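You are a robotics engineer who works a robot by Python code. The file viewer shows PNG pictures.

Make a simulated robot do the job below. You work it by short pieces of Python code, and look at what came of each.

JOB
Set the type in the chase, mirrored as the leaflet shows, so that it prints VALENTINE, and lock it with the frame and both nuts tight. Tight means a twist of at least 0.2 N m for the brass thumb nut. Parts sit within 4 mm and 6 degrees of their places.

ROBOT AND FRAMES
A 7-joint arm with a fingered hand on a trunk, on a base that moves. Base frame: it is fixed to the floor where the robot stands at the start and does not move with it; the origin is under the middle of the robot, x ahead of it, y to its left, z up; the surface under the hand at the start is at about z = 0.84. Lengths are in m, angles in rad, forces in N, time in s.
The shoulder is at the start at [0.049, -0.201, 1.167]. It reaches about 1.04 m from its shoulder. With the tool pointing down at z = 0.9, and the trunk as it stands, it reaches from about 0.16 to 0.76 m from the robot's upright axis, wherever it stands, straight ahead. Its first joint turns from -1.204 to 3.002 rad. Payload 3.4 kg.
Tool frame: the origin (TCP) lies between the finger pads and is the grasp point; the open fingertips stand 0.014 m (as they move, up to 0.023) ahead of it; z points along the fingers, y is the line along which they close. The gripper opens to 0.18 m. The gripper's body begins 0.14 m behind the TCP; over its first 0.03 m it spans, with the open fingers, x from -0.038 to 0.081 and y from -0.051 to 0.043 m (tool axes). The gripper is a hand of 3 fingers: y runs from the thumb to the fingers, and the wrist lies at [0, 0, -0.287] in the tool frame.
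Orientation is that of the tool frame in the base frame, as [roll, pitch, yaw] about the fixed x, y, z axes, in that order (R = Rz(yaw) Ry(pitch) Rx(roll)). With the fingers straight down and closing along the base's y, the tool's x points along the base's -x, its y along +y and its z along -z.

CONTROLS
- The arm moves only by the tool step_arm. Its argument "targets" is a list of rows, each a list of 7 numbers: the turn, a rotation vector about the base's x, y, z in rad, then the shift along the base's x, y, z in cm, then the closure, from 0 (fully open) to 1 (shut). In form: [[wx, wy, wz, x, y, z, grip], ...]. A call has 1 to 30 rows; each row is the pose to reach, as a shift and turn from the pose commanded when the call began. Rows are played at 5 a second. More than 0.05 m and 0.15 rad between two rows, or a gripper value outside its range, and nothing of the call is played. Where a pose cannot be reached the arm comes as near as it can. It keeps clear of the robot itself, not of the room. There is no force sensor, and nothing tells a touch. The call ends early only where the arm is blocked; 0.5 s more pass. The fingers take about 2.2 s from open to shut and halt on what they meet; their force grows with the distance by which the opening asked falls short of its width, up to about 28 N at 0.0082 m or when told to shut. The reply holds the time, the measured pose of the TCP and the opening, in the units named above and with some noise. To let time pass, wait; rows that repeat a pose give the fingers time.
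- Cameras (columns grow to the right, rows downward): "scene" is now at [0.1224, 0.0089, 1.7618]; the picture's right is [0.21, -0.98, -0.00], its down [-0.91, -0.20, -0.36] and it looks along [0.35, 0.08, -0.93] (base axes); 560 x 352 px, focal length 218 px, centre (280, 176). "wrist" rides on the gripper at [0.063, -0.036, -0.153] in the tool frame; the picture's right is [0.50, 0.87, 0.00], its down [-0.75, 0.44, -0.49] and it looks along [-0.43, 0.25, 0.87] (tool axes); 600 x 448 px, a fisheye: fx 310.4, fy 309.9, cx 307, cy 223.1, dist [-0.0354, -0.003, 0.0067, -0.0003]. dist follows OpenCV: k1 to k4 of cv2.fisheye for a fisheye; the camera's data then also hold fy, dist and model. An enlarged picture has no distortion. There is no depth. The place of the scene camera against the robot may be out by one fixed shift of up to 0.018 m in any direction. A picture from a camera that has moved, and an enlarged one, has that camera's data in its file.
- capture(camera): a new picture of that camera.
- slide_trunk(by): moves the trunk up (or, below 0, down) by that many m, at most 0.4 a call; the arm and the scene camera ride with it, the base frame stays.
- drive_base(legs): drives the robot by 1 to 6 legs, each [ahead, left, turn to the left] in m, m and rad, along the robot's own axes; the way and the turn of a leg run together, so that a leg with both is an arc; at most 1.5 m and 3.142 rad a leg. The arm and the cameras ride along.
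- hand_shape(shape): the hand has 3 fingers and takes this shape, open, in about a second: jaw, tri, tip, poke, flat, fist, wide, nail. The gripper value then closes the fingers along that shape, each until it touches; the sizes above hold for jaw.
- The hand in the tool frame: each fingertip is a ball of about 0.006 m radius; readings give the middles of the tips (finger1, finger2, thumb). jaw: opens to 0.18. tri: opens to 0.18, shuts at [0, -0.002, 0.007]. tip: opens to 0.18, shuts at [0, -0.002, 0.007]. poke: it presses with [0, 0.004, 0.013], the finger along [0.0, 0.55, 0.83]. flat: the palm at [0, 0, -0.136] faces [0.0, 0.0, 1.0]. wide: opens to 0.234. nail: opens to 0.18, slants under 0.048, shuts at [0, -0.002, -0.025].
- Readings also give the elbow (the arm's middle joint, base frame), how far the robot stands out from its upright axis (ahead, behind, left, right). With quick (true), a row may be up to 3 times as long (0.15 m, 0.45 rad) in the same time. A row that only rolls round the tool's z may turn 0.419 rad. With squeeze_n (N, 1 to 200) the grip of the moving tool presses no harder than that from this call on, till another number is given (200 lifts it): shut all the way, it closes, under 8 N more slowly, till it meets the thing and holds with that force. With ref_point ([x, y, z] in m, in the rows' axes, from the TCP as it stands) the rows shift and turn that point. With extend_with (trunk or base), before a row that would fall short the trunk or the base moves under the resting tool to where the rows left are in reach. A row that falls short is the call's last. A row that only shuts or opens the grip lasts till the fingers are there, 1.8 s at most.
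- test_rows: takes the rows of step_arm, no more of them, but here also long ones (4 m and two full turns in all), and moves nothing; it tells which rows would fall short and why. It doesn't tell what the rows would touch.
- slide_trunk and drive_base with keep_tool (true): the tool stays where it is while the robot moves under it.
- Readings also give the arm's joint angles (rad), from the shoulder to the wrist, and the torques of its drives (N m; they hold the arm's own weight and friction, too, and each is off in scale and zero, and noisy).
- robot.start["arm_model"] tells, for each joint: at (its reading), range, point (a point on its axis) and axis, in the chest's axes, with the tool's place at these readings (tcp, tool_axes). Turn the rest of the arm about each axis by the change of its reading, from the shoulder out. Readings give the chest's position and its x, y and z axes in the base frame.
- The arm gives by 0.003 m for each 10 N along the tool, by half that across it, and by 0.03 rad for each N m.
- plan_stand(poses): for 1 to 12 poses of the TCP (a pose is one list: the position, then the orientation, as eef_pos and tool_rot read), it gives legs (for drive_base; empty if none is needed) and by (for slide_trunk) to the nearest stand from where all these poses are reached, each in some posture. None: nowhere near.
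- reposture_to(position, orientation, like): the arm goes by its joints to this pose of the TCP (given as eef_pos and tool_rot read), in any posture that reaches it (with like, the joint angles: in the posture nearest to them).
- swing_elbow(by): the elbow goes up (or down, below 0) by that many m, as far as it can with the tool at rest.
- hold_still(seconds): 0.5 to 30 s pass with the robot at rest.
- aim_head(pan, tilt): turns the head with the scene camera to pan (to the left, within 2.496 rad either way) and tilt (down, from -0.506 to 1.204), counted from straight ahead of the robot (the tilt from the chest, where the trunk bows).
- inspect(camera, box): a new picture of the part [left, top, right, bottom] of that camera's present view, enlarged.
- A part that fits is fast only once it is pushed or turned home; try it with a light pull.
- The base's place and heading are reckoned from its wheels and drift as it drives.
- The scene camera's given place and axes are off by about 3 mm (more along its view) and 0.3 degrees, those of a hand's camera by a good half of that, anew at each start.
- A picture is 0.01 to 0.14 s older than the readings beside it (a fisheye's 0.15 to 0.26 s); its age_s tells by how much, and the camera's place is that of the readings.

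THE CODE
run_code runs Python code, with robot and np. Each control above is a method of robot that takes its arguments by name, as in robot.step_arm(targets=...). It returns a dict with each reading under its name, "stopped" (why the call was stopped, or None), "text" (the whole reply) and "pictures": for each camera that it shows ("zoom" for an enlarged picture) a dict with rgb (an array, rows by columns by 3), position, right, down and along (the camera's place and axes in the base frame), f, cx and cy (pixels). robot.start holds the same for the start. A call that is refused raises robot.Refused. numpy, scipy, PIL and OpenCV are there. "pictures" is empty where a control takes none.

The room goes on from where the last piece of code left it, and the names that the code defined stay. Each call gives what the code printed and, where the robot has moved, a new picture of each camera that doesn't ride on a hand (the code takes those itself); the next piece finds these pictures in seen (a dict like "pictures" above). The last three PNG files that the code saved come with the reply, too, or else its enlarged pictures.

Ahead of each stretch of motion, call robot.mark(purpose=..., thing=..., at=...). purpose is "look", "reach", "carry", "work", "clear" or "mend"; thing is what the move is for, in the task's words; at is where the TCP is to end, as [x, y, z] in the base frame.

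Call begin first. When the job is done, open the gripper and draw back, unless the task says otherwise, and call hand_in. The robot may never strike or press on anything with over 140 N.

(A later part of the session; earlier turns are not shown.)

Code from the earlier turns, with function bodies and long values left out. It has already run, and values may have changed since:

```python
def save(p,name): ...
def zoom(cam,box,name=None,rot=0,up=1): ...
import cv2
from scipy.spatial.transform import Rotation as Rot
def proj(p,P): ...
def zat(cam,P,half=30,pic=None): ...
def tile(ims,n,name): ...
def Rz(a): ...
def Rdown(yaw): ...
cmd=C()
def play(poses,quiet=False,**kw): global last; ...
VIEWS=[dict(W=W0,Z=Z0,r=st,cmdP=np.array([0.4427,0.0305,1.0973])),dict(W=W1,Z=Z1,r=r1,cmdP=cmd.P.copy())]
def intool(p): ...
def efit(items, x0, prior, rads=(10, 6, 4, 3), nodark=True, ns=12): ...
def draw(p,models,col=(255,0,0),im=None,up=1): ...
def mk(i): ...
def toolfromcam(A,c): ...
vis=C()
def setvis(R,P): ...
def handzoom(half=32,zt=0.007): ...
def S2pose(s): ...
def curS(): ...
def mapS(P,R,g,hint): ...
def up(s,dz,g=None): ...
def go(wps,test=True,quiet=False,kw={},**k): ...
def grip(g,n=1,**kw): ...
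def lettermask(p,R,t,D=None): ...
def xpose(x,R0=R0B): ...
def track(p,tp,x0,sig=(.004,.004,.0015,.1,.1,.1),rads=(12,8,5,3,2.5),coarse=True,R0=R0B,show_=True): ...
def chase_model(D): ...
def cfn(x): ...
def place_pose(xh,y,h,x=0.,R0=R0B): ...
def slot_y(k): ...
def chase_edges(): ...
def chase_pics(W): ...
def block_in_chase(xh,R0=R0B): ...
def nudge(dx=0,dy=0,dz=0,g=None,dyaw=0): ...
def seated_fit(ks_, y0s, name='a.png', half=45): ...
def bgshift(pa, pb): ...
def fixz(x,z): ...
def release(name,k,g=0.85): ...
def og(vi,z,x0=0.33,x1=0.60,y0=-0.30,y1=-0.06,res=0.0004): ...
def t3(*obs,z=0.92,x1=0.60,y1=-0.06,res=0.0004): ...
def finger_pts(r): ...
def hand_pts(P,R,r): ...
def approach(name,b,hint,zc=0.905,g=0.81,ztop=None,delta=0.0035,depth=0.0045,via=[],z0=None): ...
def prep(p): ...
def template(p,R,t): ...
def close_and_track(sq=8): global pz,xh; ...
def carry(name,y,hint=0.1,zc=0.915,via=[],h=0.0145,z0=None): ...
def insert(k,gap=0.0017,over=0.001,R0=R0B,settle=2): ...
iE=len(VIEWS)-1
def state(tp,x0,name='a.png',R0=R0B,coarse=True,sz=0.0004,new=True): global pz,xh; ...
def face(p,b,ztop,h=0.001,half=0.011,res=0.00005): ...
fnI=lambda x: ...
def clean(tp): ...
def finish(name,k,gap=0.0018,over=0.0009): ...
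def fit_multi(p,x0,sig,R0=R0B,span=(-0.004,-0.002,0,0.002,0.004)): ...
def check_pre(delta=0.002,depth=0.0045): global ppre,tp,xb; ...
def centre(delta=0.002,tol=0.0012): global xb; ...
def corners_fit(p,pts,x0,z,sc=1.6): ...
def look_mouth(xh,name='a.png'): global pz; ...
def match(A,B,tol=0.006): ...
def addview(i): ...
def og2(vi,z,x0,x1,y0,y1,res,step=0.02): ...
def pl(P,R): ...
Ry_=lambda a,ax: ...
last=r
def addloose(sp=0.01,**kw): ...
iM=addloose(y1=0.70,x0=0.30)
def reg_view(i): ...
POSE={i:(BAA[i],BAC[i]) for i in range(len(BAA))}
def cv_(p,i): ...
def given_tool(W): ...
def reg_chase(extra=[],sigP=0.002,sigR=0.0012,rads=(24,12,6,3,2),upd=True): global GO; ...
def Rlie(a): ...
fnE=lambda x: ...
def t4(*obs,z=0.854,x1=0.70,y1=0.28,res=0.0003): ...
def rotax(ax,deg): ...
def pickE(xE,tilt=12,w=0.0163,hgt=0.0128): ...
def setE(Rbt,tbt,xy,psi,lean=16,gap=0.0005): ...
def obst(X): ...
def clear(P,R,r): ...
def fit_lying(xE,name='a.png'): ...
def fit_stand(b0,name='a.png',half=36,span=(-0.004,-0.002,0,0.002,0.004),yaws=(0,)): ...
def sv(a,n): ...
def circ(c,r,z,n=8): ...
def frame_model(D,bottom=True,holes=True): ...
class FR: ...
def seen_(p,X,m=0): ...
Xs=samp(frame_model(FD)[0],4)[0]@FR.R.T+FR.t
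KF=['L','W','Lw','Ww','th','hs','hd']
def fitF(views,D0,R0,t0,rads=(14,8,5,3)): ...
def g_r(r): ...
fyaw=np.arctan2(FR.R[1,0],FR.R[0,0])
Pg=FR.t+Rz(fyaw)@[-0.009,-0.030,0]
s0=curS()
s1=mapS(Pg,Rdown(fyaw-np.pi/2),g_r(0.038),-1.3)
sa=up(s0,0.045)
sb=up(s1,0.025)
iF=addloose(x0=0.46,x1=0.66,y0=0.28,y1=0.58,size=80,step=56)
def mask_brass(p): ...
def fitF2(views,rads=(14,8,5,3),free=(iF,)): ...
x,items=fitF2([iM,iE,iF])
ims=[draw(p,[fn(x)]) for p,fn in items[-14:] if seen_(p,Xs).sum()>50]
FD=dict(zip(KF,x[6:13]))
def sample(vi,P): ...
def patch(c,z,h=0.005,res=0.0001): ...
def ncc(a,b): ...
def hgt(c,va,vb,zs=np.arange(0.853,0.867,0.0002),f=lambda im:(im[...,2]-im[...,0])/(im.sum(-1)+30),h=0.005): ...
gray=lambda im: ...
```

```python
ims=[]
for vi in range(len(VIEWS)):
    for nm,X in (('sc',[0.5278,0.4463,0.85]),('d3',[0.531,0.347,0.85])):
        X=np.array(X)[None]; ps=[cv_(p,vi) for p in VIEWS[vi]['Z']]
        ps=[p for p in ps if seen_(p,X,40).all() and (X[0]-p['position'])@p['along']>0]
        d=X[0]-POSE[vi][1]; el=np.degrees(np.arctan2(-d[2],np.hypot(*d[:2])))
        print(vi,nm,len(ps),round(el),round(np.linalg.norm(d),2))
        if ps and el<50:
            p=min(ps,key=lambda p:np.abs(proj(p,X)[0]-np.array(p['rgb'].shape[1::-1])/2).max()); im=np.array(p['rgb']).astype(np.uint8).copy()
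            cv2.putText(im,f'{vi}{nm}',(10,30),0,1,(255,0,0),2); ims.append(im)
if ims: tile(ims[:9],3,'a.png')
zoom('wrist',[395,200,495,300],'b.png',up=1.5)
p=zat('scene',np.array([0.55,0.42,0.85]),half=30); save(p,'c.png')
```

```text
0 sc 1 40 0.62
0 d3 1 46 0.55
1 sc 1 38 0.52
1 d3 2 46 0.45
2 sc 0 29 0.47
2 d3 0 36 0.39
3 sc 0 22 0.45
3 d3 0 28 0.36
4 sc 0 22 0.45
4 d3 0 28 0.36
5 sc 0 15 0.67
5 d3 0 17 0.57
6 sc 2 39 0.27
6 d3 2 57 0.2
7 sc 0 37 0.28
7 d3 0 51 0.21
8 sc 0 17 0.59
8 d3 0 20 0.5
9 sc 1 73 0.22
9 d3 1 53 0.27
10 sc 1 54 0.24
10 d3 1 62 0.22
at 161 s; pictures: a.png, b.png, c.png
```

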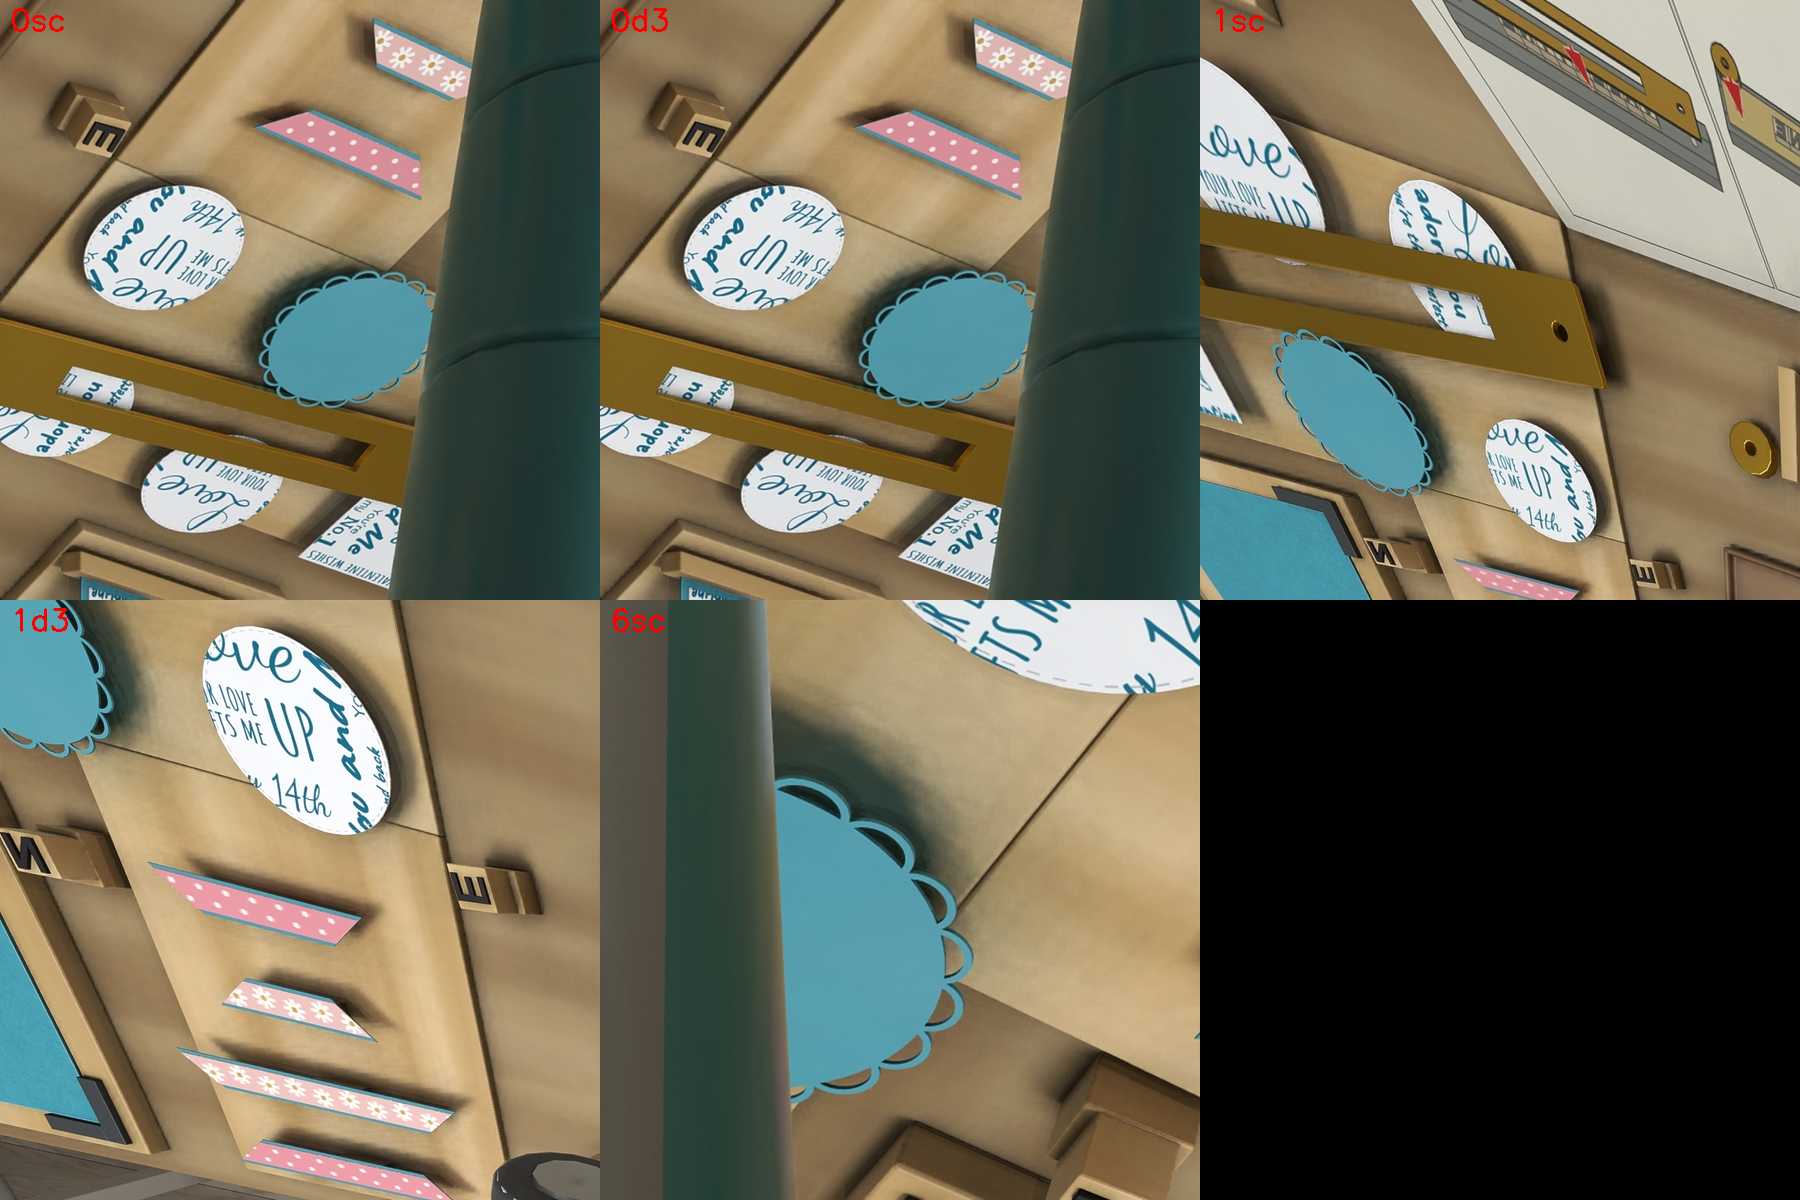

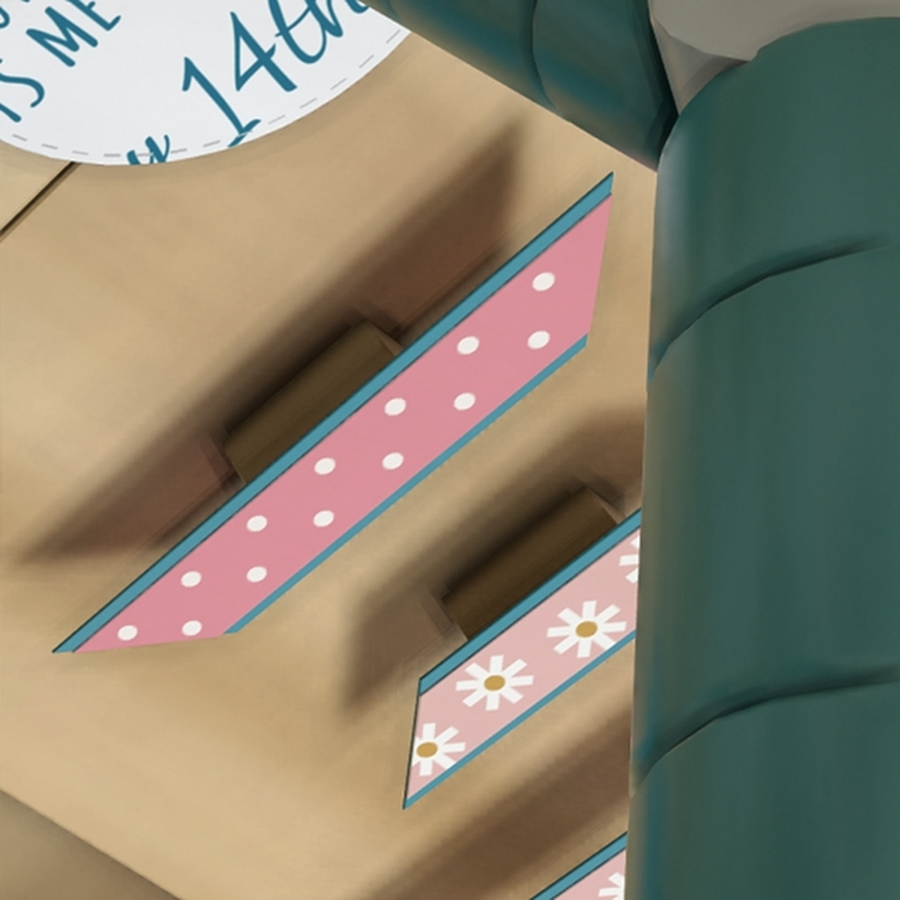

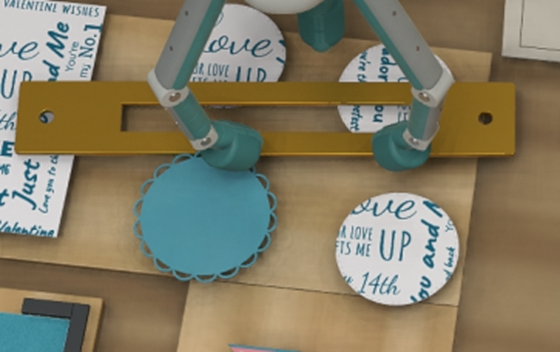

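```python
ims=[]
for vi in (1,2,3,4,5,6,7,8):
    p=cv_(VIEWS[vi]['W'],vi); X=np.array([0.55,0.41,0.85]); d=X-p['position']; dist=np.linalg.norm(d); d/=dist
    rt=np.cross(d,[0,0,1.]); rt/=np.linalg.norm(rt); dn=np.cross(d,rt)
    a=np.linspace(-0.12,0.12,600); b=np.linspace(-0.08,0.08,400); A_,B_=np.meshgrid(a,b)
    P=X+A_[...,None]*rt+B_[...,None]*dn; uv=proj(p,P).astype(np.float32)
    im=cv2.remap(np.asarray(p['rgb']).astype(np.uint8),uv[...,0],uv[...,1],cv2.INTER_CUBIC); im=(255*(im/255.)**0.7).astype(np.uint8); cv2.putText(im,str(vi),(10,30),0,1,(255,0,0),2); ims.append(im)
tile(ims,3,'a.png')
```

```text
at 161 s; pictures: a.png
```

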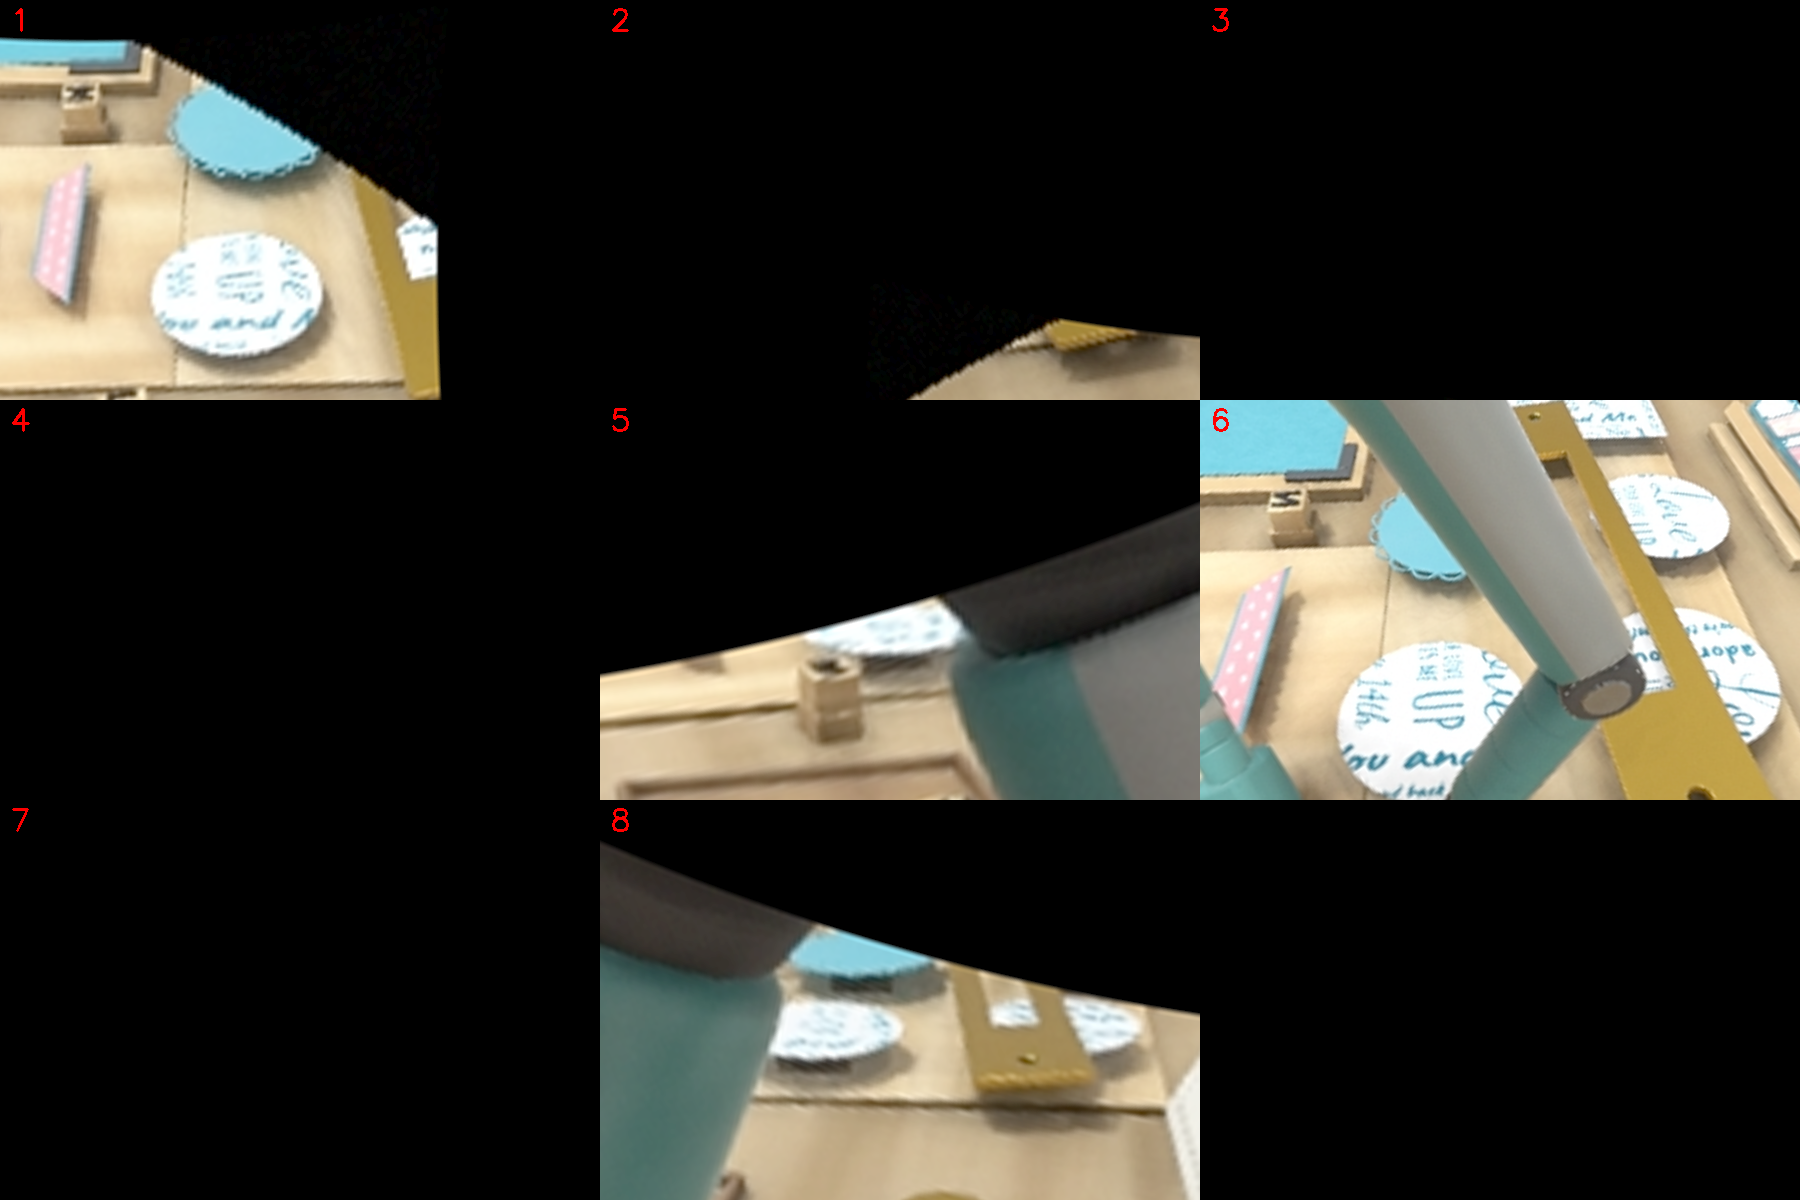

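```python
Rt,Pt=toolfromcam(*POSE[iF]); setvis(Rt,Pt)
RG=Rdown(-np.pi/2)
def fpose(t,s,zb,g): return mapS(FR.t+FR.R@np.array([t,s,zb+7])/1000,FR.R@RG,g,-1.35)
def frame_pics(W,R,t,h=48):
    q=intool(W); out=[]
    for y in np.linspace(-0.108,0.108,6):
        u,v=proj(q,t+R@[0,y,0])
        if 10<u<590 and 5<v<443:
            hh=h*1.35 if y<0 else h; u=min(max(u,hh),600-hh); v=min(max(v,hh),448-hh); out.append(intool(zoom('wrist',[int(u-hh),int(v-hh),int(u+hh),int(v+hh)])))
    return out
def fit_frame(R0,t0,sig=(.003,.003,.002,.02,.02,.02),rads=(30,16,8,5,3),name='a.png',extraB=None):
    # frame pose in the tool
    W=robot.capture(camera='wrist')['pictures']['wrist']; ps=[mask_brass(p) for p in frame_pics(W,R0,t0)]; E,B=frame_model(FD)
    fn=lambda x:(E,B,R0@Rot.from_rotvec(x[3:]).as_matrix(),t0+R0@x[:3])
    x=efit([(p,fn) for p in ps],np.zeros(6),lambda x:x/np.array(sig),rads=rads,nodark=False,ns=6)
    print('frame fit',(x*1000).round(2),efit.n,round(efit.rms,2)); tile([draw(p,[fn(x)]) for p in ps],3,name); fit_frame.W=W; fit_frame.ps=ps
    return fn(x)[2:]
def tips_in(R,t):
    T=(np.array(last['fingertips'])-t)@R; print('tips in frame coords (t,s,z) mm\n',(T*1000).round(2)); return T
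gO=g_r(0.0361)
s1=fpose(-9.1,-37,9,gO)
r=go([s1],settle=3,v1=0.002)
Rp=vis.dR.T@cmd.R; Pp=cmd.P-vis.dP
Rf,tf=fit_frame(Rp.T@FR.R,Rp.T@(FR.t-Pp),sig=(.003,.003,.002,.003,.003,.01))
T=tips_in(Rf,tf)
setvis(FR.R@Rf.T,FR.t-FR.R@Rf.T@tf)
Rg,Pg_=given_tool(fit_frame.W); print('given',Pg_.round(4),Rot.from_matrix(Rg).as_euler('xyz').round(4))
```

```text
vis [0.5837 0.4006 0.8942] [ 3.1343 -0.0027 -1.3576] cmd-vis mm [ 2.32 -2.96  0.54] mrad [ 3.4 -4.8  5.9]
t 162.2 stop None pos [0.5856, 0.3902, 0.8763] rot [-3.096, 0.012, -1.355] w 0.0596 
 tips [[0.0314, 0.0182, 0.0068], [-0.0313, 0.018, 0.0069], [0.0002, -0.0359, 0.0069]] 
 q [1.731, -0.073, -1.67, 1.011, -1.494, 1.477, 0.866] tq [27.8, -0.45, 8.55, -1.64, 0.93, -0.01, -0.02] 
 cmd [0.5868 0.3892 0.8776] [-3.093  0.007 -1.352] 0.668 chest [0.0362, 0.1972, 1.1653] elbow [0.4309, 0.0566, 1.1842]
frame fit [-0.46 -0.59 -0.61 -2.82 -2.04 -2.37] 665 0.68
tips in frame coords (t,s,z) mm
 [[-26.66 -67.9    9.67]
 [-26.6   -5.2    9.75]
 [ 27.37 -36.57   9.55]]
vis [0.5849 0.3927 0.8776] [-3.1005  0.0075 -1.3558] cmd-vis mm [ 1.88 -3.58 -0.01] mrad [ 1.1 -7.3  3.4]
given [0.5851 0.3906 0.8766] [-3.0975  0.0114 -1.3578]
at 162 s; pictures: scene, a.png
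```

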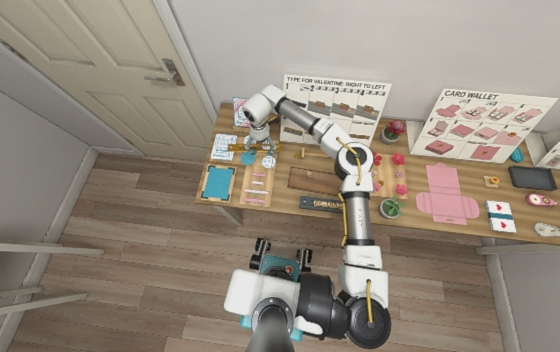

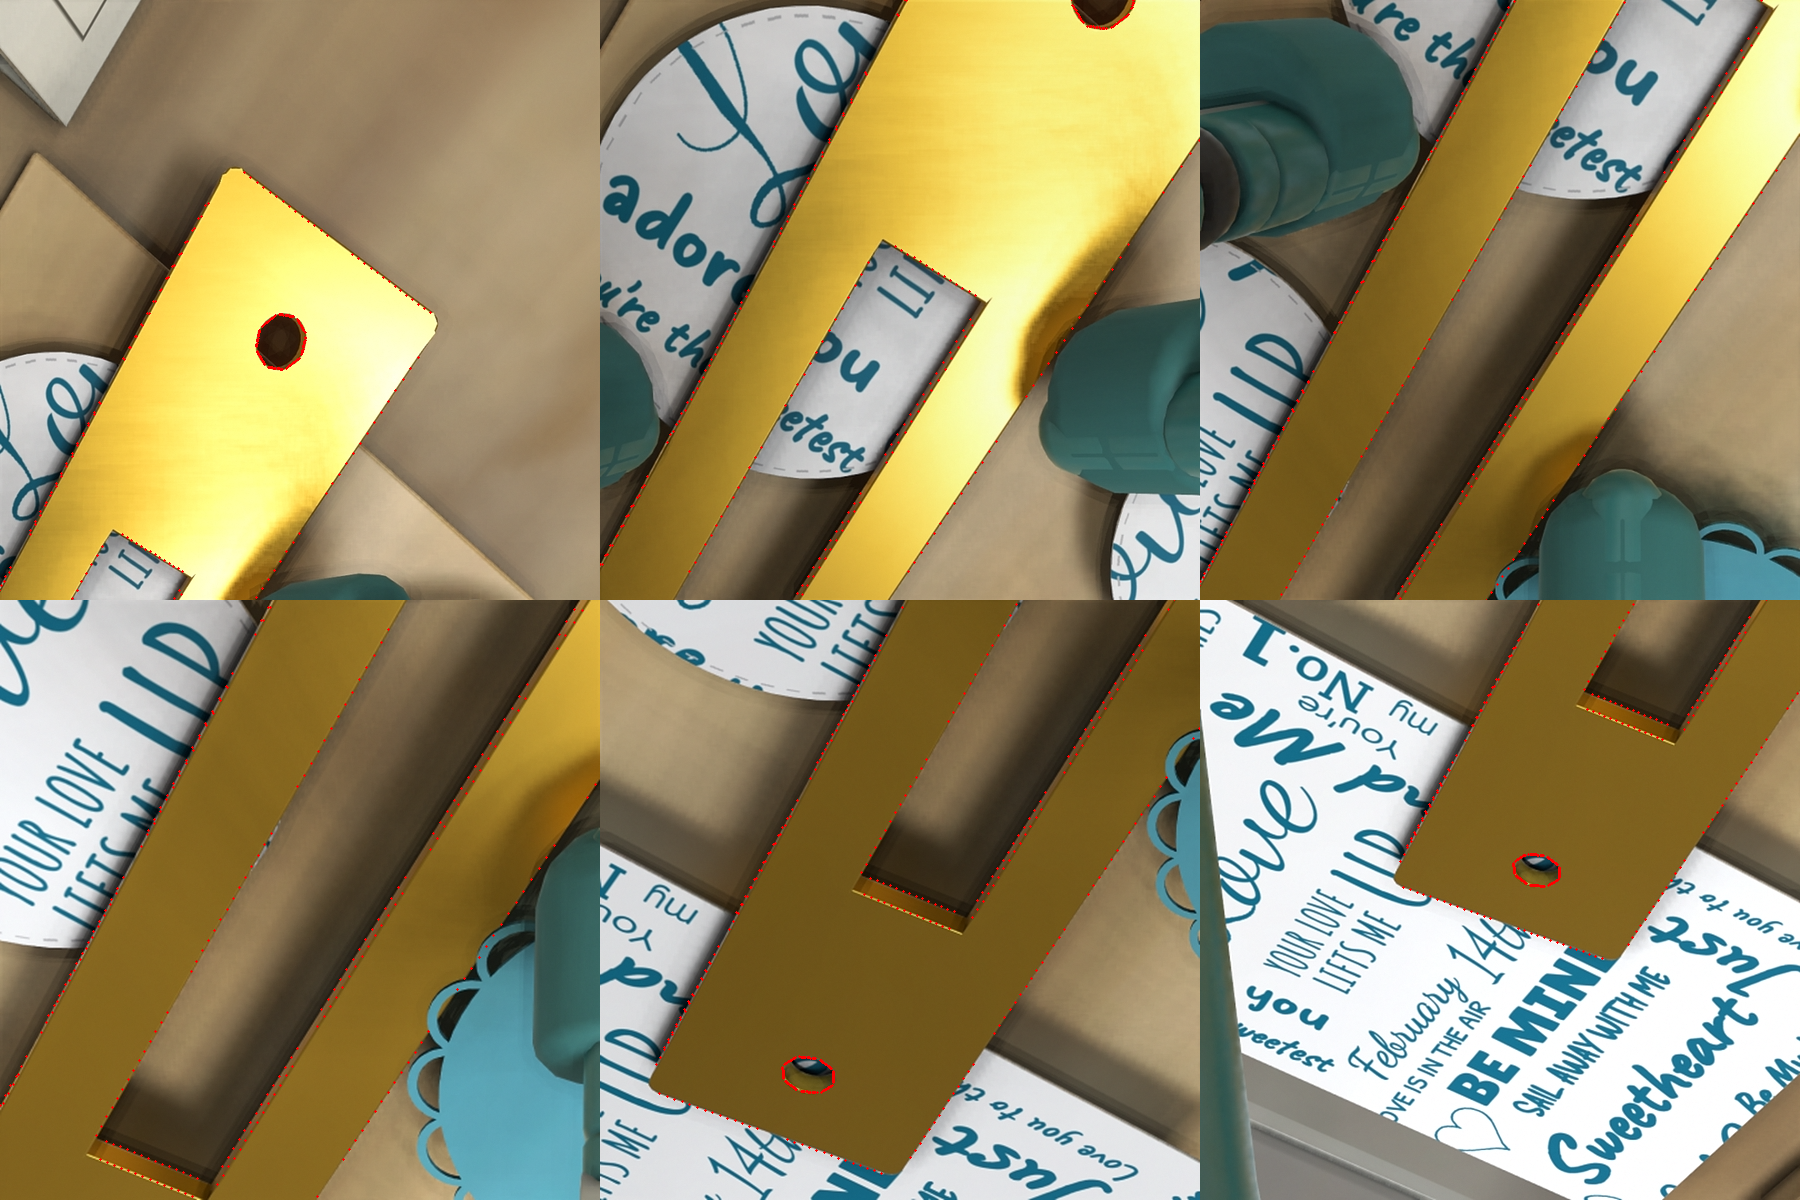

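```python
wp=[(-9.1,-37,6.5),(-9.1,-37,4.2),(-9.1,-35.2,1.9),(-9.1,-33.3,0.5),(-9.1,-31.8,-0.5),(-9.1,-31.3,-0.8),(-9.1,-31.3,-0.8),(-9.1,-31.3,-0.8)]
r=play([S2pose(fpose(*w,gO)) for w in wp])
Rp=vis.dR.T@cmd.R; Pp=cmd.P-vis.dP
Rf,tf=fit_frame(Rp.T@FR.R,Rp.T@(FR.t-Pp),sig=(.003,.003,.002,.01,.02,.01))
T=tips_in(Rf,tf)
save(handzoom(110),'b.png')
```

```text
t 163.9 stop None pos [0.5847, 0.3952, 0.8661] rot [-3.089, 0.003, -1.356] w 0.0596 
 tips [[0.0314, 0.0182, 0.0068], [-0.0313, 0.018, 0.0069], [0.0002, -0.0359, 0.0069]] 
 q [1.721, -0.089, -1.682, 1.004, -1.508, 1.464, 0.876] tq [27.86, -1.73, 8.44, -2.05, 0.91, -0.03, -0.06] 
 cmd [0.5856 0.3942 0.8673] [-3.091  0.004 -1.355] 0.668 chest [0.0362, 0.1973, 1.1653] elbow [0.4309, 0.0631, 1.1824]
frame fit [ 0.46  1.14 -0.23  0.07 35.69 -1.79] 608 0.57
tips in frame coords (t,s,z) mm
 [[-27.62 -63.89  -1.35]
 [-27.53  -1.19  -1.45]
 [ 26.39 -32.59   0.48]]
at 164 s; pictures: scene, a.png, b.png
```

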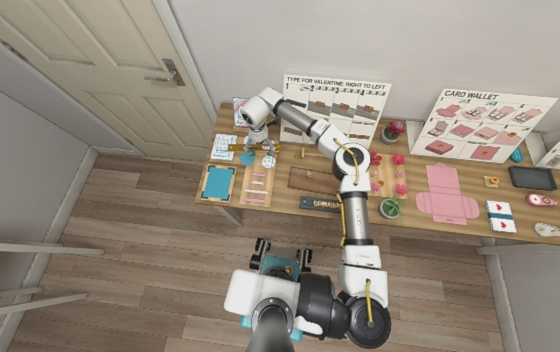

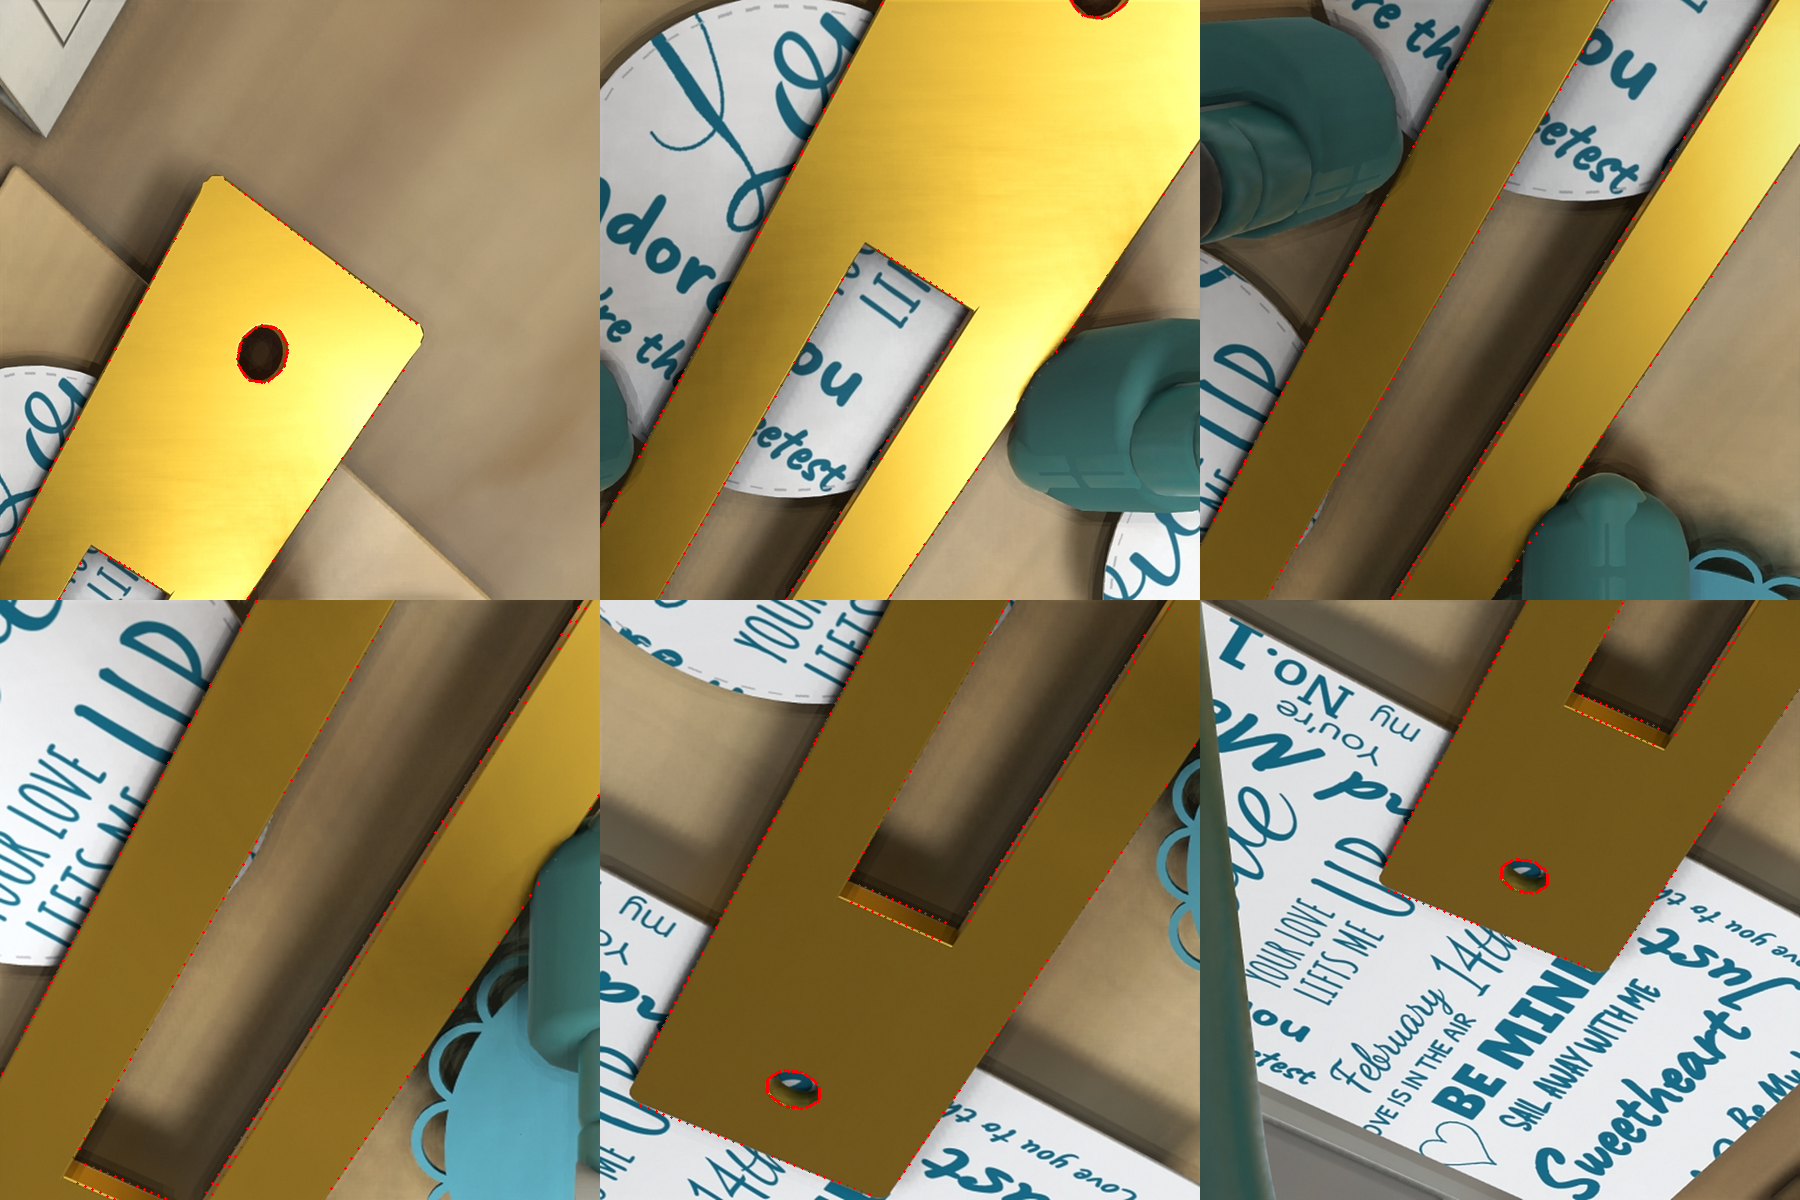

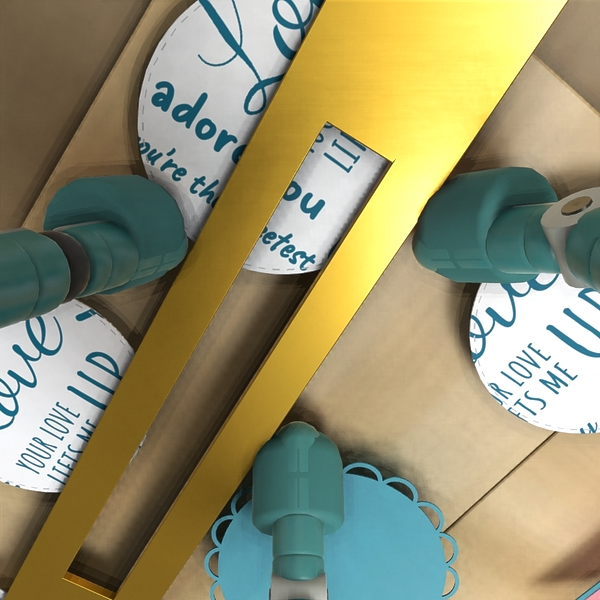

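```python
FR.R=Rp@Rf; FR.t=Pp+Rp@tf; print(FR.t,Rot.from_matrix(FR.R).as_euler('xyz'))
gC=g_r(0.0325)
ps=[S2pose(fpose(-8.9,-31.4,-1.1,gO))]*2+[S2pose(fpose(-8.9,-31.4,-1.1,gC))]
r=play(ps+[S2pose(fpose(-8.9,-31.4,-0.3,gC))]*2,squeeze_n=16)
Rp=vis.dR.T@cmd.R; Pp=cmd.P-vis.dP
Rf,tf=fit_frame(Rp.T@FR.R,Rp.T@(FR.t-Pp),sig=(.003,.003,.002,.02,.03,.02))
T=tips_in(Rf,tf)
save(handzoom(110),'b.png')
```

```text
[0.58643759 0.43163438 0.86141572] [ 0.00492443 -0.00746631  0.21064427]
t 166.1 stop None pos [0.5833, 0.3969, 0.8673] rot [-3.124, 0.003, -1.357] w 0.0502 
 tips [[0.0241, 0.0175, 0.0068], [-0.0245, 0.0166, 0.0069], [0.0006, -0.0333, 0.0075]] 
 q [1.712, -0.11, -1.677, 0.944, -1.485, 1.491, 0.836] tq [27.81, -1.44, 7.97, -2.07, 0.82, 0.07, -0.05] 
 cmd [0.5861 0.3954 0.8679] [-3.127  0.004 -1.357] 0.708 chest [0.0361, 0.1974, 1.1653] elbow [0.4254, 0.0705, 1.1784]
frame fit [-0.17 -0.53  0.56 -1.4  13.95 -2.2 ] 599 0.63
tips in frame coords (t,s,z) mm
 [[-26.1  -55.03  -1.1 ]
 [-25.31  -6.42  -1.12]
 [ 24.65 -31.41  -1.06]]
at 166 s; pictures: scene, a.png, b.png
```

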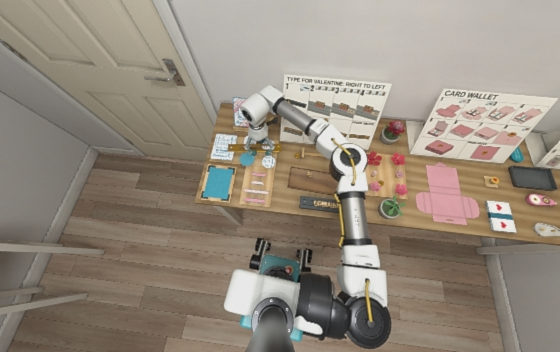

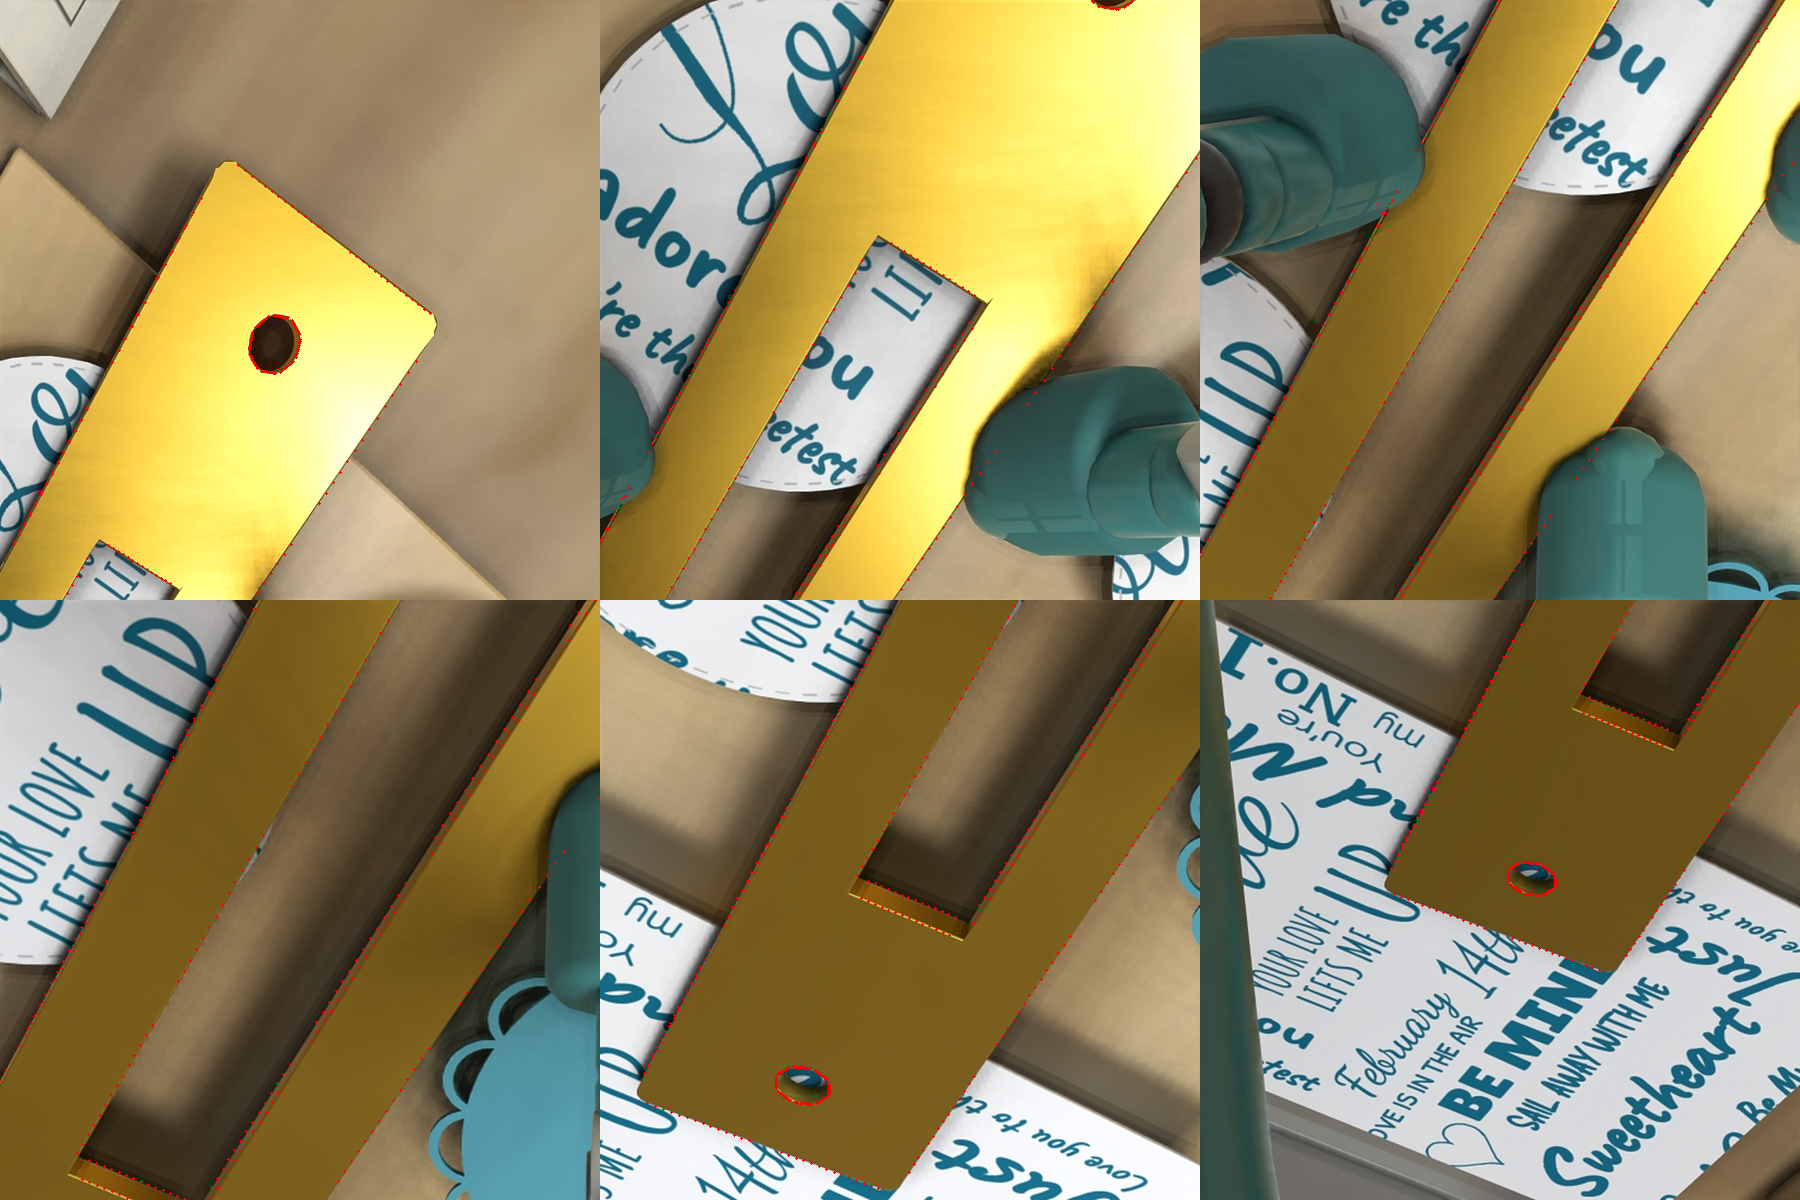

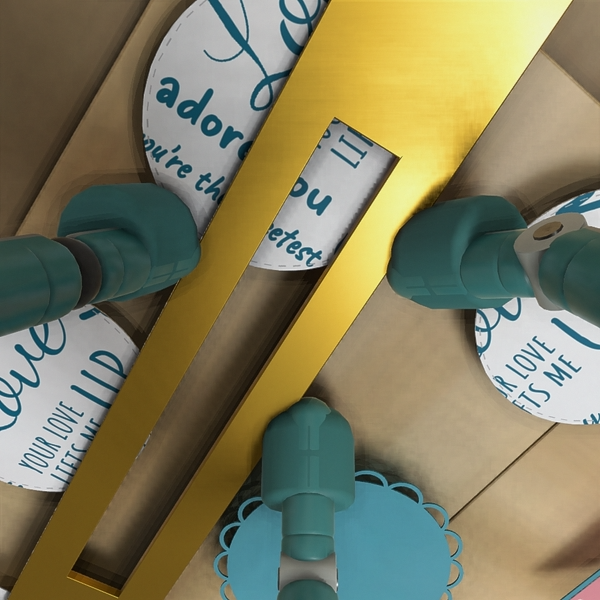

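```python
robot.mark(purpose='carry',thing='frame',at=[0.385,0.015,0.873])
s0=curS(); ps=[]
for dz in (0.001,0.003,0.006,0.011,0.017,0.022,0.025,0.025):
    s=up(s0,dz); s[:3]+=FR.R[:,0]*min(dz,0.001); ps.append(S2pose(s))
r=play(ps)
Rf,tf=fit_frame(Rf,tf,sig=(.003,.003,.003,.05,.05,.02))
T=tips_in(Rf,tf)
sv(cv2.resize(np.array(fit_frame.W['rgb']).astype(np.uint8),None,fx=2,fy=2),'b.png')
```

```text
t 168.0 stop None pos [0.5858, 0.3966, 0.8909] rot [-3.124, 0.003, -1.357] w 0.0522 
 tips [[0.0276, 0.016, 0.0064], [-0.0276, 0.0164, 0.007], [-0.0002, -0.0327, 0.0066]] 
 q [1.745, -0.112, -1.658, 0.939, -1.468, 1.522, 0.833] tq [28.77, -0.52, 8.68, -2.04, 1.03, 0.1, -0.11] 
 cmd [0.5871 0.3957 0.8929] [-3.127  0.004 -1.357] 0.708 chest [0.0361, 0.1974, 1.1653] elbow [0.4314, 0.0751, 1.1909]
frame fit [ -0.09  -0.27 -19.55  23.64 -80.37  -0.41] 480 0.78
tips in frame coords (t,s,z) mm
 [[-22.83 -57.78  22.14]
 [-23.46  -2.61  20.35]
 [ 25.65 -29.89  18.1 ]]
at 168 s; pictures: scene, a.png, b.png
```

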